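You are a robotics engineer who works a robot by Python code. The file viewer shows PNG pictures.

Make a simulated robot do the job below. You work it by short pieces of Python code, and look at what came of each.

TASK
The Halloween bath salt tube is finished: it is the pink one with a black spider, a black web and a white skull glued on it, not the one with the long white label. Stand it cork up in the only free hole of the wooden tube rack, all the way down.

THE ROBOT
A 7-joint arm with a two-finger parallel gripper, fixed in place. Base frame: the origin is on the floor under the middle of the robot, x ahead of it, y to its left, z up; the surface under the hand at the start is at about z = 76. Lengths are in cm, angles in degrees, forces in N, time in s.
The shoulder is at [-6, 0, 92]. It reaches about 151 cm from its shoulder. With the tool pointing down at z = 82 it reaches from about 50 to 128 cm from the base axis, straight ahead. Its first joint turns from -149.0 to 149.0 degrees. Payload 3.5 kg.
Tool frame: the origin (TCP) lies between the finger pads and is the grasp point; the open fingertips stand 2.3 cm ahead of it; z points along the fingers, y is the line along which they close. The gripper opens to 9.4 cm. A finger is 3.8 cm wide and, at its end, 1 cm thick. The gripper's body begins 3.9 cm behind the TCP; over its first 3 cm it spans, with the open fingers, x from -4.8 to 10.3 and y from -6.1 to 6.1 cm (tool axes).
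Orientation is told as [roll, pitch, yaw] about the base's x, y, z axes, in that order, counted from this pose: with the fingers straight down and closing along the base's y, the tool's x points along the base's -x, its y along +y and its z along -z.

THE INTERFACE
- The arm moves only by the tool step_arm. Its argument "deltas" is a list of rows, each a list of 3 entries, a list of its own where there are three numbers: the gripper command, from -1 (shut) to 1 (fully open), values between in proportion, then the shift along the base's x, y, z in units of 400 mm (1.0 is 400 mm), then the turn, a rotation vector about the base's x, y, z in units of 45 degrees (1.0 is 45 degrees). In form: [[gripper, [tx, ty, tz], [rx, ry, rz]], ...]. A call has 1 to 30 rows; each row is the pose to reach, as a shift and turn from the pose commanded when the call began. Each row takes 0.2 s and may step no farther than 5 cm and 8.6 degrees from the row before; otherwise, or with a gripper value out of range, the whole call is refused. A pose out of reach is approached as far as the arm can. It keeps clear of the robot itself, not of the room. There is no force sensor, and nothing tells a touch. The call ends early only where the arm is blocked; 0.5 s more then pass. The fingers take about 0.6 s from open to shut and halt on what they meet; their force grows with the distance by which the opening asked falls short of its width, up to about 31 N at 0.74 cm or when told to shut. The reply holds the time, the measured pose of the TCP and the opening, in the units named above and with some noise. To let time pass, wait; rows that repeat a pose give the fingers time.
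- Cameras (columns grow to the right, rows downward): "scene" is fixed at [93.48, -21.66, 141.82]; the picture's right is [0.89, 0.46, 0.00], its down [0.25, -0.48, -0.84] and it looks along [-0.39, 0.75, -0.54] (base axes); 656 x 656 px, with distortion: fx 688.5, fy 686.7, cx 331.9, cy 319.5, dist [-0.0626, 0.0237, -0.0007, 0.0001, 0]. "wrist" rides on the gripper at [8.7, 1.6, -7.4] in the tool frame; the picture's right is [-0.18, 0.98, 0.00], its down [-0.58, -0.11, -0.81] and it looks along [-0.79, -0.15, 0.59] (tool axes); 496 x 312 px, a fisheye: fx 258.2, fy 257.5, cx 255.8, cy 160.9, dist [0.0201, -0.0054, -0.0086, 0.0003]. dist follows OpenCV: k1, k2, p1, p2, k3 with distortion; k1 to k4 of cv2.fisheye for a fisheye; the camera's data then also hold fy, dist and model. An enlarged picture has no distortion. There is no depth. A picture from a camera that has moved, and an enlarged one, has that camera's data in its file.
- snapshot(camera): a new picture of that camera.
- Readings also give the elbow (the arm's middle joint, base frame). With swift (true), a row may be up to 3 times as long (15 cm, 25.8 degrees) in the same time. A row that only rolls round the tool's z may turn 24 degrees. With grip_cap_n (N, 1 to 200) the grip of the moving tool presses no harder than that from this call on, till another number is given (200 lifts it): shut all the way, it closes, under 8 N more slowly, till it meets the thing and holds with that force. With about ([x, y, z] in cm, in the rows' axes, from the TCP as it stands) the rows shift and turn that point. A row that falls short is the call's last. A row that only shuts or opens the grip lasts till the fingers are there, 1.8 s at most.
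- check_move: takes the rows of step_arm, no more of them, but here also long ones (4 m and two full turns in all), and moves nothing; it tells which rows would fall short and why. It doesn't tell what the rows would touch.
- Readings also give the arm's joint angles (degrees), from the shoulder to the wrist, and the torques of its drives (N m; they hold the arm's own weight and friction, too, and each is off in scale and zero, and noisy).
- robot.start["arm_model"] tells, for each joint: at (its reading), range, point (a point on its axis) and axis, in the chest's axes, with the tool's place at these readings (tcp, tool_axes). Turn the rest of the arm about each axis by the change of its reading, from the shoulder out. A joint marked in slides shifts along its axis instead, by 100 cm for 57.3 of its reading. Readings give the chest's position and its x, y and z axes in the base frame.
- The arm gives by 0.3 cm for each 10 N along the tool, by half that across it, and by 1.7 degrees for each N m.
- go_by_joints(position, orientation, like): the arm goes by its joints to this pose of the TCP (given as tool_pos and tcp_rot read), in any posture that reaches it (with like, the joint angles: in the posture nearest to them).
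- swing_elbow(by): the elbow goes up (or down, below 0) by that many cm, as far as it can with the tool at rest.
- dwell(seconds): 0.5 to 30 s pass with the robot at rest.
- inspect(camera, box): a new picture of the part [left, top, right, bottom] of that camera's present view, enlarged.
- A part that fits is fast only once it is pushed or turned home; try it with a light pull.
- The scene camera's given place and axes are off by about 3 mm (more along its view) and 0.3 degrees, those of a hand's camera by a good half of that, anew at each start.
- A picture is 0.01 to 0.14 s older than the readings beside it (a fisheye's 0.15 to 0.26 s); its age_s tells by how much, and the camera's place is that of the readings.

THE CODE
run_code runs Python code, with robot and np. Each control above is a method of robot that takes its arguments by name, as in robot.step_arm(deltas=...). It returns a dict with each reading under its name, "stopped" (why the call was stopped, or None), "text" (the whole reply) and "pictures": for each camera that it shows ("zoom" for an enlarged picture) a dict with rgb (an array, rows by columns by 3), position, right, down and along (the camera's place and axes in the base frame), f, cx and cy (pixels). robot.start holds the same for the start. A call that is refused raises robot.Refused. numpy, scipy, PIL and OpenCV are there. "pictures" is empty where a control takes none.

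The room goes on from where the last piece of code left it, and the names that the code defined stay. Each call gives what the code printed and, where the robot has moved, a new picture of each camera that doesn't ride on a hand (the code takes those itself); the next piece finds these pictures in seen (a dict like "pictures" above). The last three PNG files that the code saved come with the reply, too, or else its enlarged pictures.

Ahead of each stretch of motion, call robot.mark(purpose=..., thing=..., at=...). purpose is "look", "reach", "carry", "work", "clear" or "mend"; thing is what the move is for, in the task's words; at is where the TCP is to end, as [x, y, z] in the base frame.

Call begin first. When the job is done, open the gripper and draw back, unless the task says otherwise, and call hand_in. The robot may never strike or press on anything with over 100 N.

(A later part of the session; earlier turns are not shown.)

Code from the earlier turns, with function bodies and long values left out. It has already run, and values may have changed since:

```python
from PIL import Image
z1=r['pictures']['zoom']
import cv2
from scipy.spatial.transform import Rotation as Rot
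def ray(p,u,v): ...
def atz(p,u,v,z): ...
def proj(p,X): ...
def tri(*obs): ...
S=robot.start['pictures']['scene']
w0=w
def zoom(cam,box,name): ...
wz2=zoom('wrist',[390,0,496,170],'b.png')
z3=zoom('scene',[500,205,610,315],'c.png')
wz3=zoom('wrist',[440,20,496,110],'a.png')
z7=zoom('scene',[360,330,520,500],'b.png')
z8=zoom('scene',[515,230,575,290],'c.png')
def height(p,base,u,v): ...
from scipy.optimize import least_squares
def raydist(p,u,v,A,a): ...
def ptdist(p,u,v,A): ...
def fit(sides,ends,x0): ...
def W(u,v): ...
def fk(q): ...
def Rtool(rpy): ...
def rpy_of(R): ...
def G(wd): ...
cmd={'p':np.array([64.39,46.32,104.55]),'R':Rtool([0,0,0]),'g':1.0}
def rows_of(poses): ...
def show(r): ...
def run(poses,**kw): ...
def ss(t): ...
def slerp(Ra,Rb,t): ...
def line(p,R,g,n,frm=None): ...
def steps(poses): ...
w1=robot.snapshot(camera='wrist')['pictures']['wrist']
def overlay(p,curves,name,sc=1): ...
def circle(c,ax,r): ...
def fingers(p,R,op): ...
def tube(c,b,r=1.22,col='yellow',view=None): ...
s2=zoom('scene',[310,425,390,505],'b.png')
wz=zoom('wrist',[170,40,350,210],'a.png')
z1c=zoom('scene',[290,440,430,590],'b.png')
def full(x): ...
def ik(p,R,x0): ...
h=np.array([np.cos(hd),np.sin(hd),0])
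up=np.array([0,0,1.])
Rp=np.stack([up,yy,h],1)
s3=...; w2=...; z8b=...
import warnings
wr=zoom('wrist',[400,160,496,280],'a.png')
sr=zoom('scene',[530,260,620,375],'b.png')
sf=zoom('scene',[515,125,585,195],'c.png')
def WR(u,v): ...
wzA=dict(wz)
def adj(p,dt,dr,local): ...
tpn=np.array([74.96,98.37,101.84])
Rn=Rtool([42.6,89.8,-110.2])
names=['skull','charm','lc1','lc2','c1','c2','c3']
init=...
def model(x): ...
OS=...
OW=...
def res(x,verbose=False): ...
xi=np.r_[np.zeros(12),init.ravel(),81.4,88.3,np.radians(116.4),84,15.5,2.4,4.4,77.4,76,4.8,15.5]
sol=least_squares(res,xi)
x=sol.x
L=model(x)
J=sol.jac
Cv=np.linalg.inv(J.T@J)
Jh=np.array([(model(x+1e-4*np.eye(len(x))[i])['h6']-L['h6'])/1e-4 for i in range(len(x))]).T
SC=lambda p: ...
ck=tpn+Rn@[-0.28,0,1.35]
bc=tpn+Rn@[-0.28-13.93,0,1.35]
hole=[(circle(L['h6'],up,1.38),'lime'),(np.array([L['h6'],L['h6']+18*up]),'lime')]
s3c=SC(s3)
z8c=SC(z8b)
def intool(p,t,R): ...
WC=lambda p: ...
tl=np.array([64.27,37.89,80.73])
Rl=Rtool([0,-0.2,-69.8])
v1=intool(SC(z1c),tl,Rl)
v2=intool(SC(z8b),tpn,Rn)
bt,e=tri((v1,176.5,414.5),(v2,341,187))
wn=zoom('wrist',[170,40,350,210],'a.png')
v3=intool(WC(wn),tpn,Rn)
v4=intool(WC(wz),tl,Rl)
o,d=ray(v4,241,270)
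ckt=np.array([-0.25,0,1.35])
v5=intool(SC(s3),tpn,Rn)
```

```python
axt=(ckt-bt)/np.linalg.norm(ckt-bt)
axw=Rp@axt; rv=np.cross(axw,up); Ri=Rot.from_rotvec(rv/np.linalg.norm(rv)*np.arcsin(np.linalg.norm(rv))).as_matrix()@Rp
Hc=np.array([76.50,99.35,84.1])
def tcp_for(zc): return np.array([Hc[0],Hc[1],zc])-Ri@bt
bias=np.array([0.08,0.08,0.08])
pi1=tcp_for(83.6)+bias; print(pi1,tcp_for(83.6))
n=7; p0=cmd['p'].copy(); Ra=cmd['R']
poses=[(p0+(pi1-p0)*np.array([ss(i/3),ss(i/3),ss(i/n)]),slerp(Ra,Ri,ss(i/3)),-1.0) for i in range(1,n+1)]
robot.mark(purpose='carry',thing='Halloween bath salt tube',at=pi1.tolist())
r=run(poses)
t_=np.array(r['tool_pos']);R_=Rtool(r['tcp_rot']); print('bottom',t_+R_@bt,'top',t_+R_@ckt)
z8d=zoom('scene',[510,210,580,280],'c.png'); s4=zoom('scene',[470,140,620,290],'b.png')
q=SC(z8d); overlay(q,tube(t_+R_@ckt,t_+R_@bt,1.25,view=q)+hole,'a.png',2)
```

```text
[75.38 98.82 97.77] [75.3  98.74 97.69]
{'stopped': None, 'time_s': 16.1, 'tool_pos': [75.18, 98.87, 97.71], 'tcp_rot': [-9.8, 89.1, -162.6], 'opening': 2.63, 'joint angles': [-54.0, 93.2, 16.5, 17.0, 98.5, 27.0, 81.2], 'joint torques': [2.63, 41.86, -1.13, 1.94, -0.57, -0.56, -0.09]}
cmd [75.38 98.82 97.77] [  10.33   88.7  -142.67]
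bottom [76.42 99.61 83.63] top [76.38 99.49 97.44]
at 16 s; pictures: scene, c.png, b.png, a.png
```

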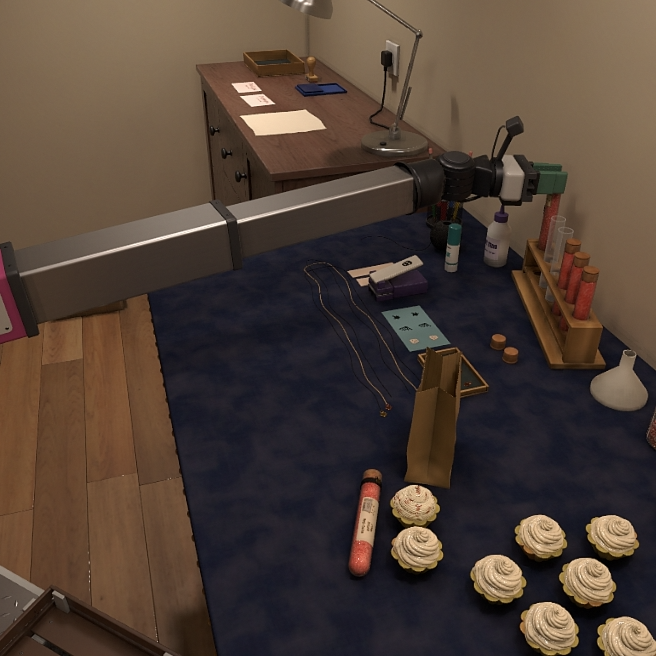

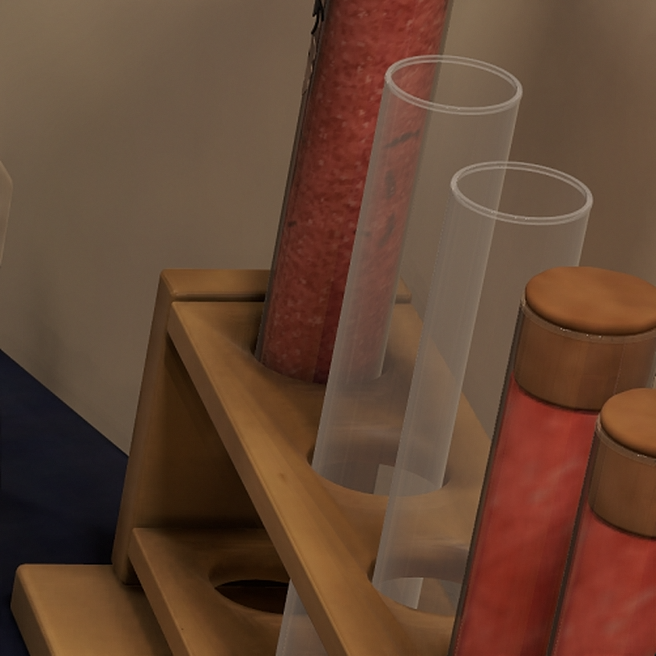

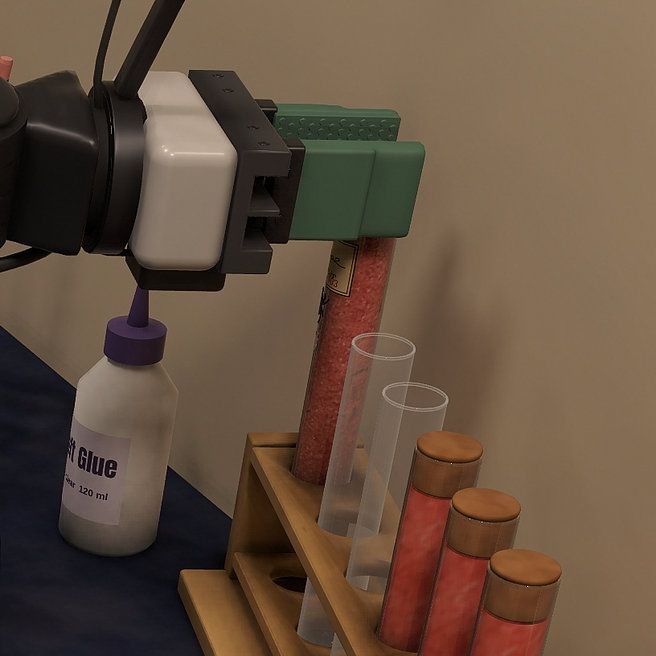

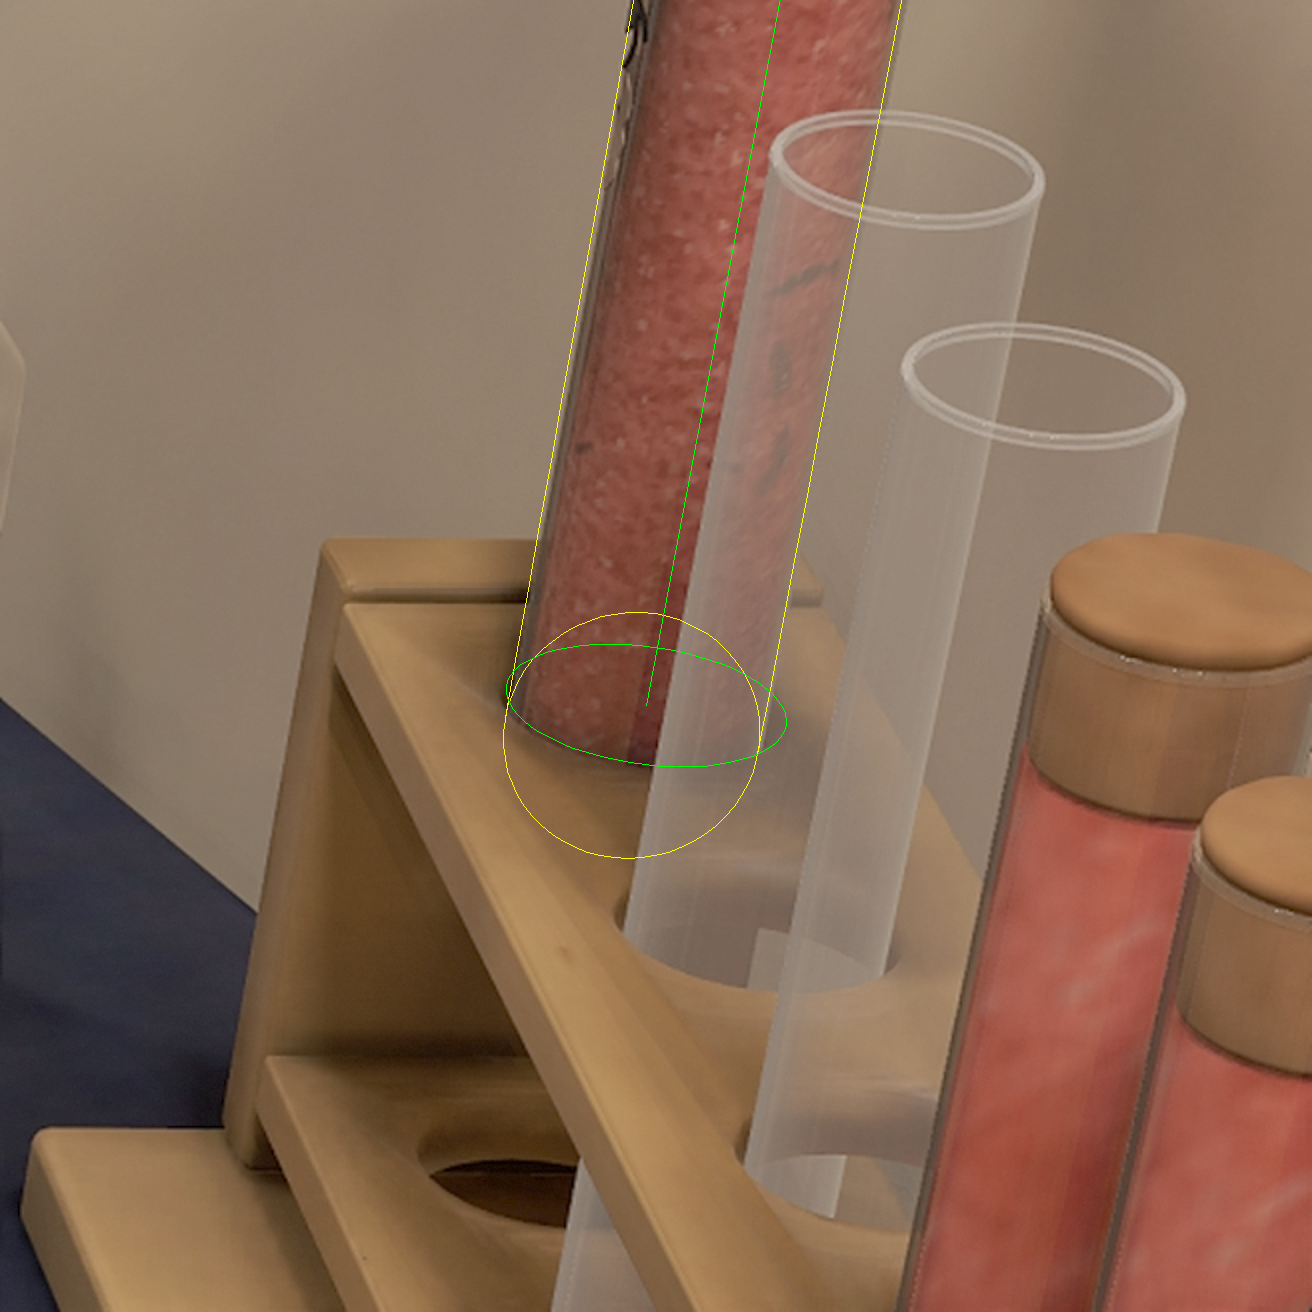

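```python
pi2=pi1+np.array([0.03,-0.07,-5.25]); print(pi2)
robot.mark(purpose='carry',thing='Halloween bath salt tube',at=pi2.tolist())
r=run(line(pi2,Ri,-1.0,9))
t_=np.array(r['tool_pos']);R_=Rtool(r['tcp_rot']); print('bottom',t_+R_@bt,'top',t_+R_@ckt)
z8e=zoom('scene',[505,225,585,305],'c.png'); s4=zoom('scene',[430,150,610,330],'b.png')
w3=robot.snapshot(camera='wrist')['pictures']['wrist']; Image.fromarray(w3['rgb']).resize((992,624),Image.BICUBIC).save('a.png')
```

```text
[75.41 98.75 92.52]
{'stopped': None, 'time_s': 18.1, 'tool_pos': [75.21, 98.8, 92.47], 'tcp_rot': [-0.8, 88.8, -153.5], 'opening': 2.63, 'joint angles': [-53.9, 90.6, 16.5, 16.9, 93.7, 26.8, 86.6], 'joint torques': [2.43, 41.34, -2.73, 0.63, -0.46, -0.23, 0.0]}
cmd [75.41 98.75 92.52] [  10.33   88.7  -142.67]
bottom [76.39 99.48 78.38] top [76.4  99.42 92.19]
at 18 s; pictures: scene, c.png, b.png, a.png
```

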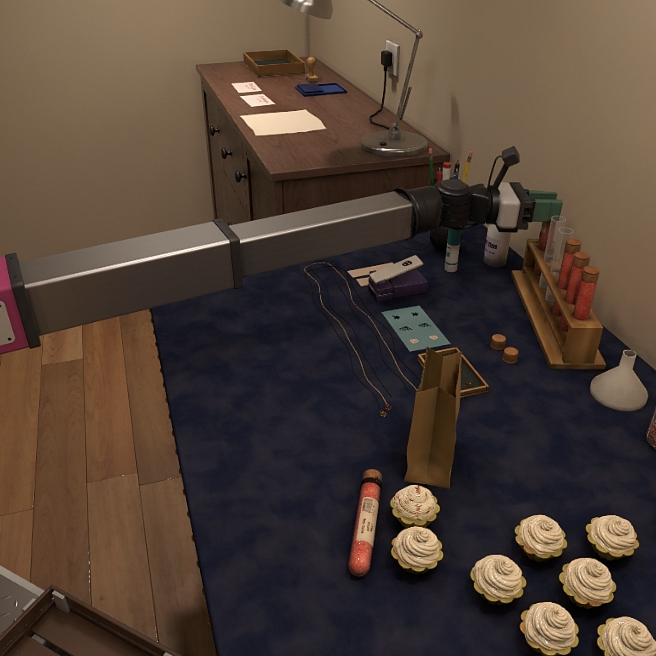

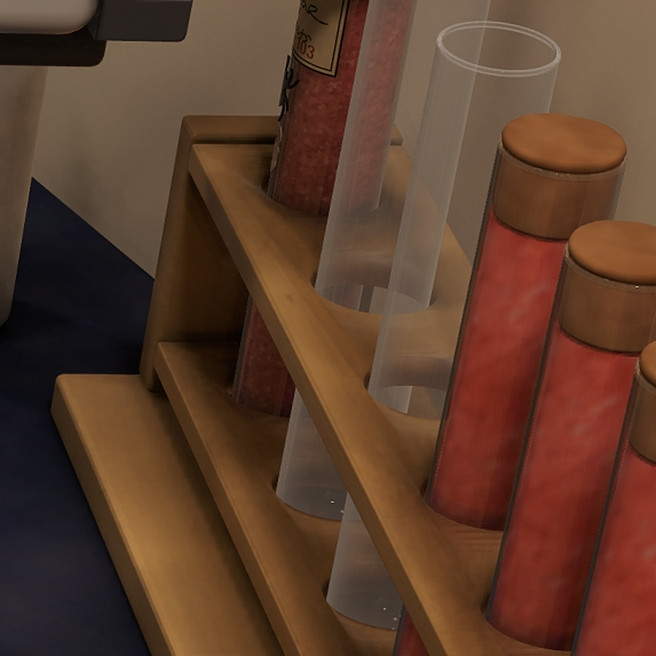

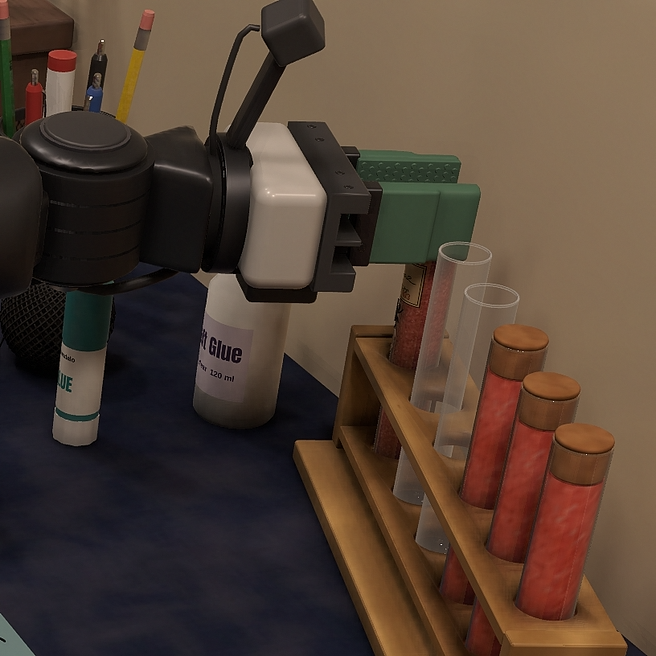

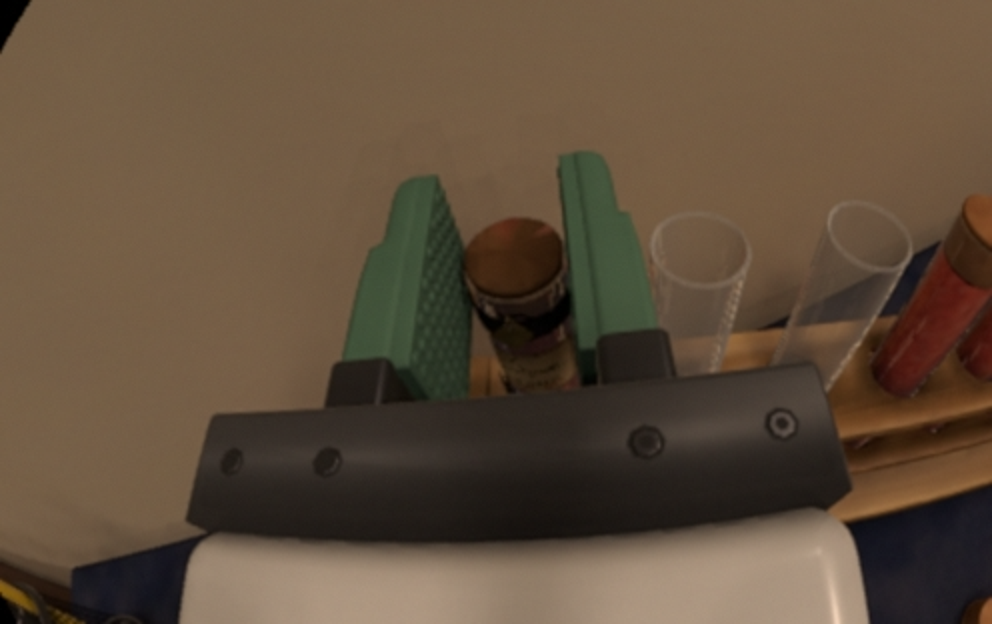

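```python
pe=pi2+np.array([0,0,8.0])-8*h
robot.mark(purpose='clear',thing='Halloween bath salt tube',at=pe.tolist())
g1=G(3.35); n=10
poses=[(pi2,Ri,g1)]
for i in range(1,n+1):
    P=pi2+up*8*ss(i/8)-h*8*ss((i-1.5)/(n-1.5))
    poses.append((P,Ri,g1+(1-g1)*ss((i-5)/4)))
print(steps(poses))
r=run(poses)
f1=zoom('scene',[490,195,620,325],'a.png'); f2=zoom('scene',[515,205,585,275],'b.png')
w4=robot.snapshot(camera='wrist')['pictures']['wrist']; Image.fromarray(w4['rgb']).resize((992,624),Image.BICUBIC).save('c.png')
```

```text
(np.float64(1.950292265073484), np.float64(0.0))
{'stopped': None, 'time_s': 20.9, 'tool_pos': [68.15, 94.98, 100.62], 'tcp_rot': [14.8, 88.5, -138.1], 'opening': 9.37, 'joint angles': [-56.0, 95.0, 14.5, 15.0, 101.7, 29.7, 77.1], 'joint torques': [0.13, 37.67, 1.3, 4.25, -0.42, -0.84, 0.23]}
cmd [ 68.28  95.12 100.52] [  10.33   88.7  -142.67]
at 21 s; pictures: scene, a.png, b.png, c.png
```

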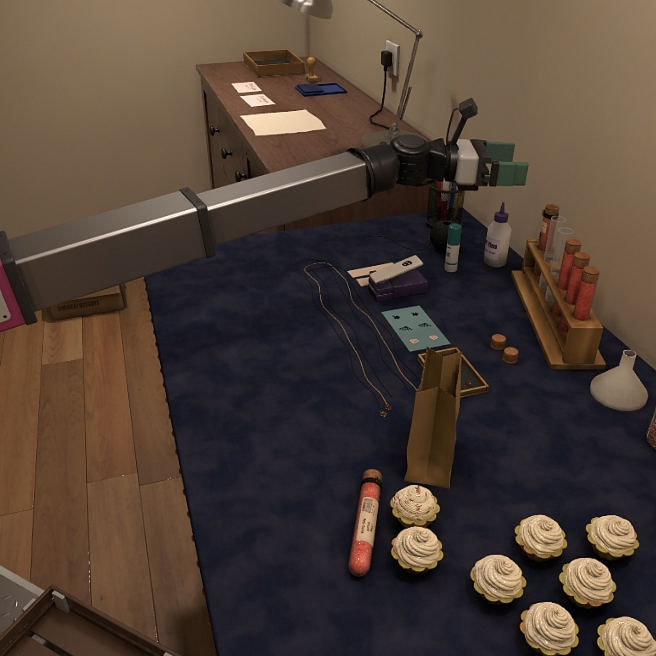

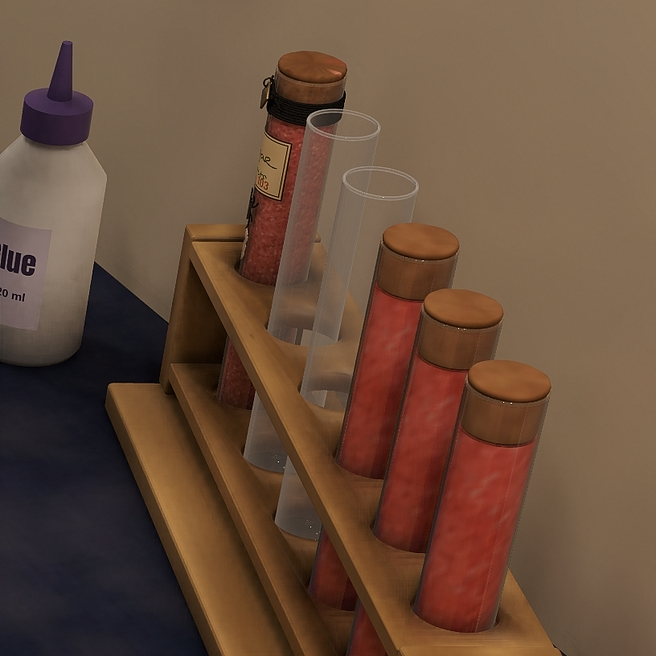

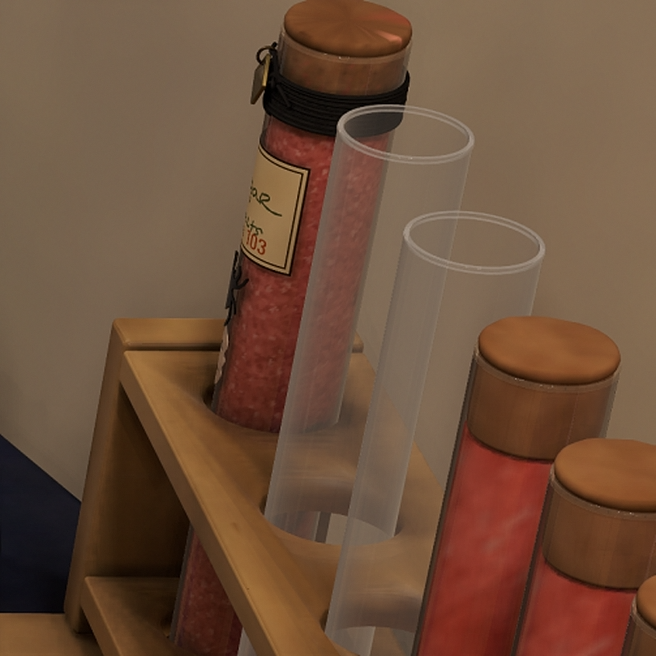

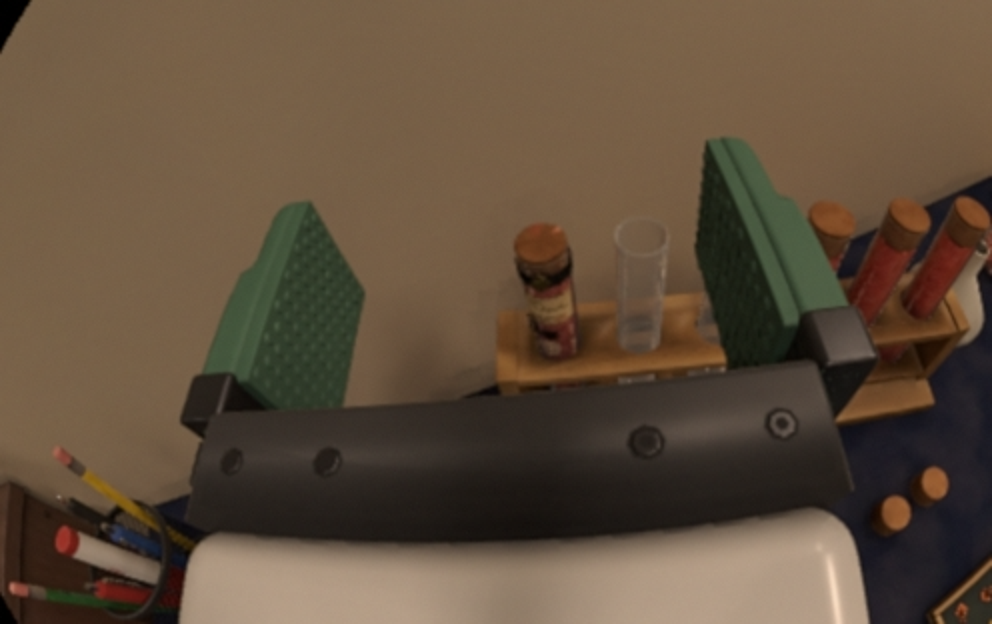

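```python
print('our cork',tri((SC(f2),348,26),(WC(w4),541/2,243/2)))
print('rack cork 2',tri((SC(f1),464,308),(WC(w4),910/2,217/2)))
print('rack cork 1',tri((SC(f1),510,380),(WC(w4),971/2,215/2)))
g=zoom('scene',[290,440,430,590],'b.png')
Image.fromarray(np.hstack([z1['rgb'][:,150:500],g['rgb'][:,150:500]])).save('a.png')
now=robot.snapshot(camera='scene')['pictures']['scene']
d=np.abs(cv2.GaussianBlur(now['rgb'].astype(np.float32),(0,0),1)-cv2.GaussianBlur(S['rgb'].astype(np.float32),(0,0),1)).max(2)
Image.fromarray(np.clip(d*4,0,255).astype(np.uint8)).save('c.png')
```

```text
our cork (array([76.47, 99.4 , 92.17]), [0.13, 0.13])
rack cork 2 (array([84.87, 82.16, 92.18]), [0.17, 0.17])
rack cork 1 (array([86.99, 77.96, 92.14]), [0.16, 0.16])
at 21 s; pictures: b.png, a.png, c.png
```

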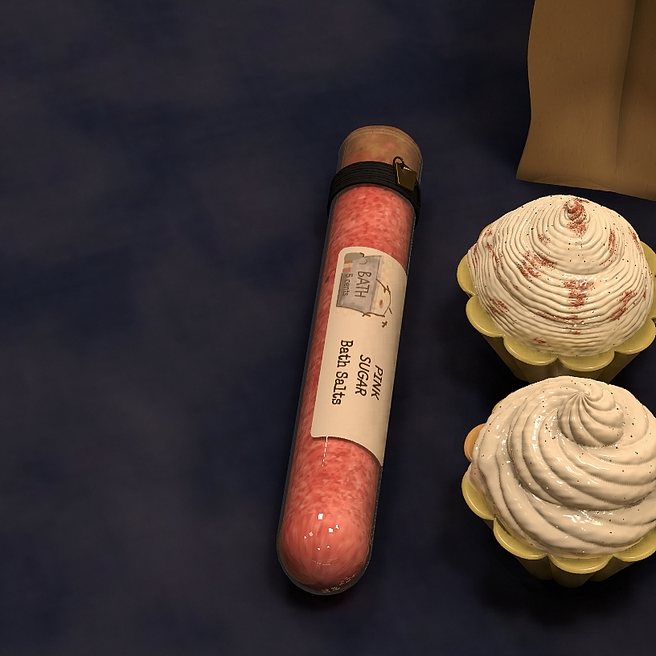

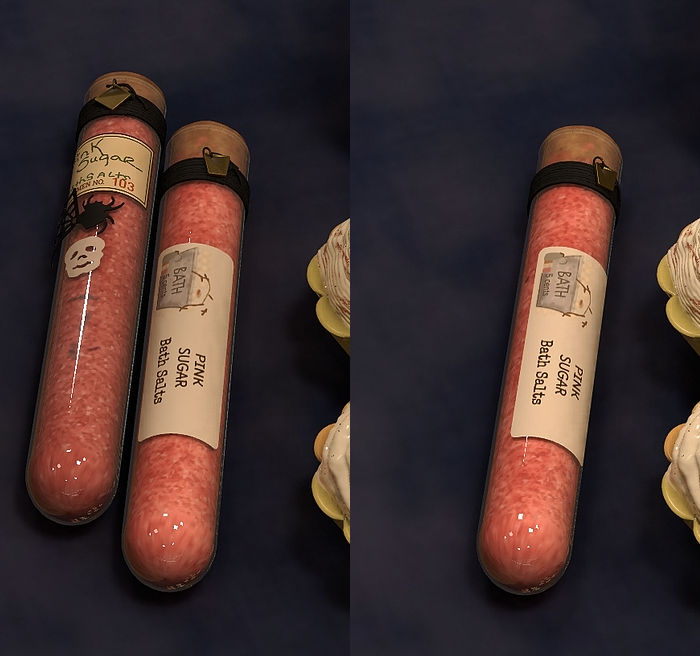

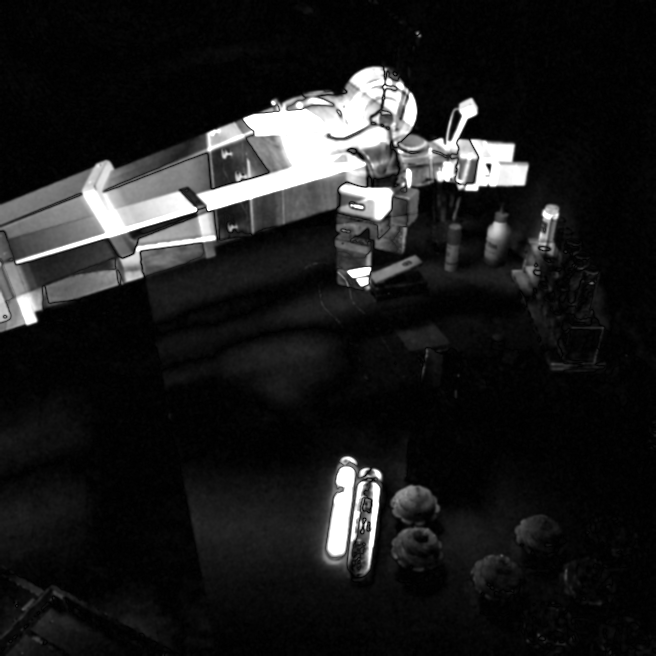

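```python
sr2=robot.inspect(camera='scene',box=[530,260,620,375])['pictures']['zoom']
z82=robot.inspect(camera='scene',box=[510,210,580,280])['pictures']['zoom']
def shift(A,B,box):
    l,t,r_,b=box; ga=cv2.cvtColor(A['rgb'],cv2.COLOR_RGB2GRAY); gb=cv2.cvtColor(B['rgb'],cv2.COLOR_RGB2GRAY)
    m=cv2.matchTemplate(gb,ga[t:b,l:r_],cv2.TM_CCOEFF_NORMED); _,v,_,loc=cv2.minMaxLoc(m); return loc[0]-l,loc[1]-t,round(v,3)
print('near end px (about 43 px/cm)',shift(sr,sr2,(160,480,520,640)))
print('far end px (about 50 px/cm)',shift(z8b,z82,(15,480,200,630)))
```

```text
near end px (about 43 px/cm) (1, 2, 0.976)
far end px (about 50 px/cm) (-1, 3, 0.981)
at 21 s; pictures: 065_zoom.png, 066_zoom.png
```

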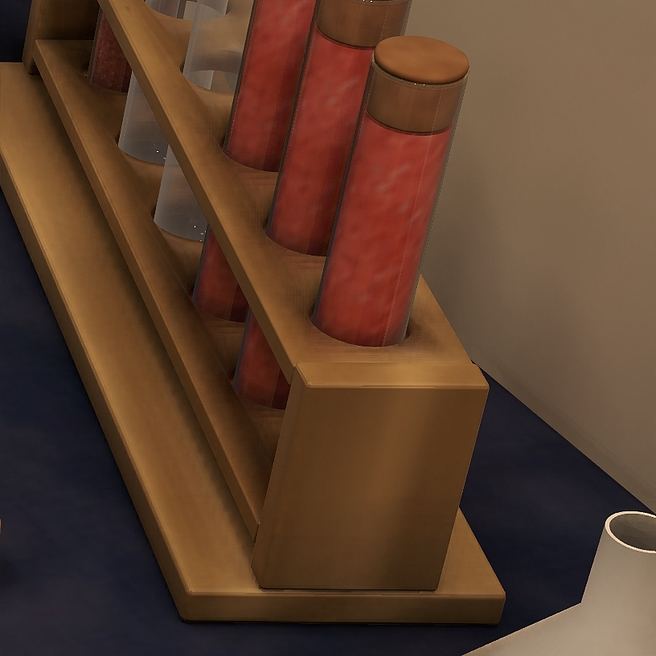

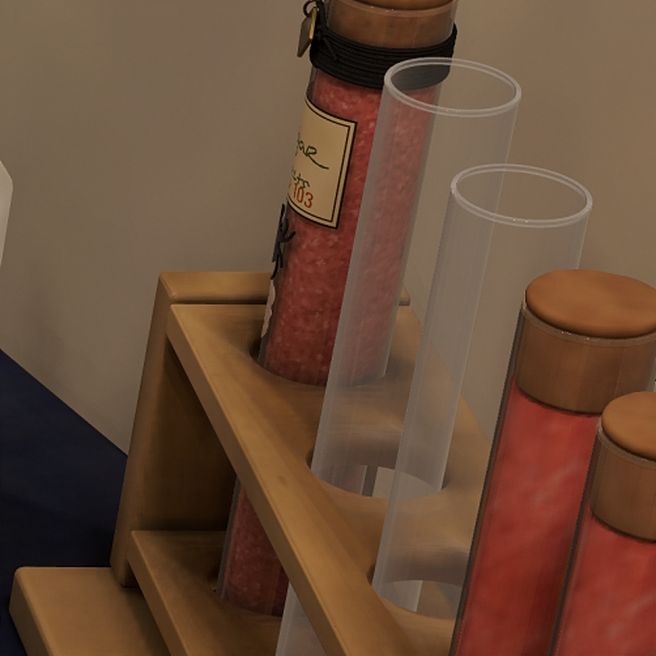

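Request:
hand_in()

```text
Handed in.
```

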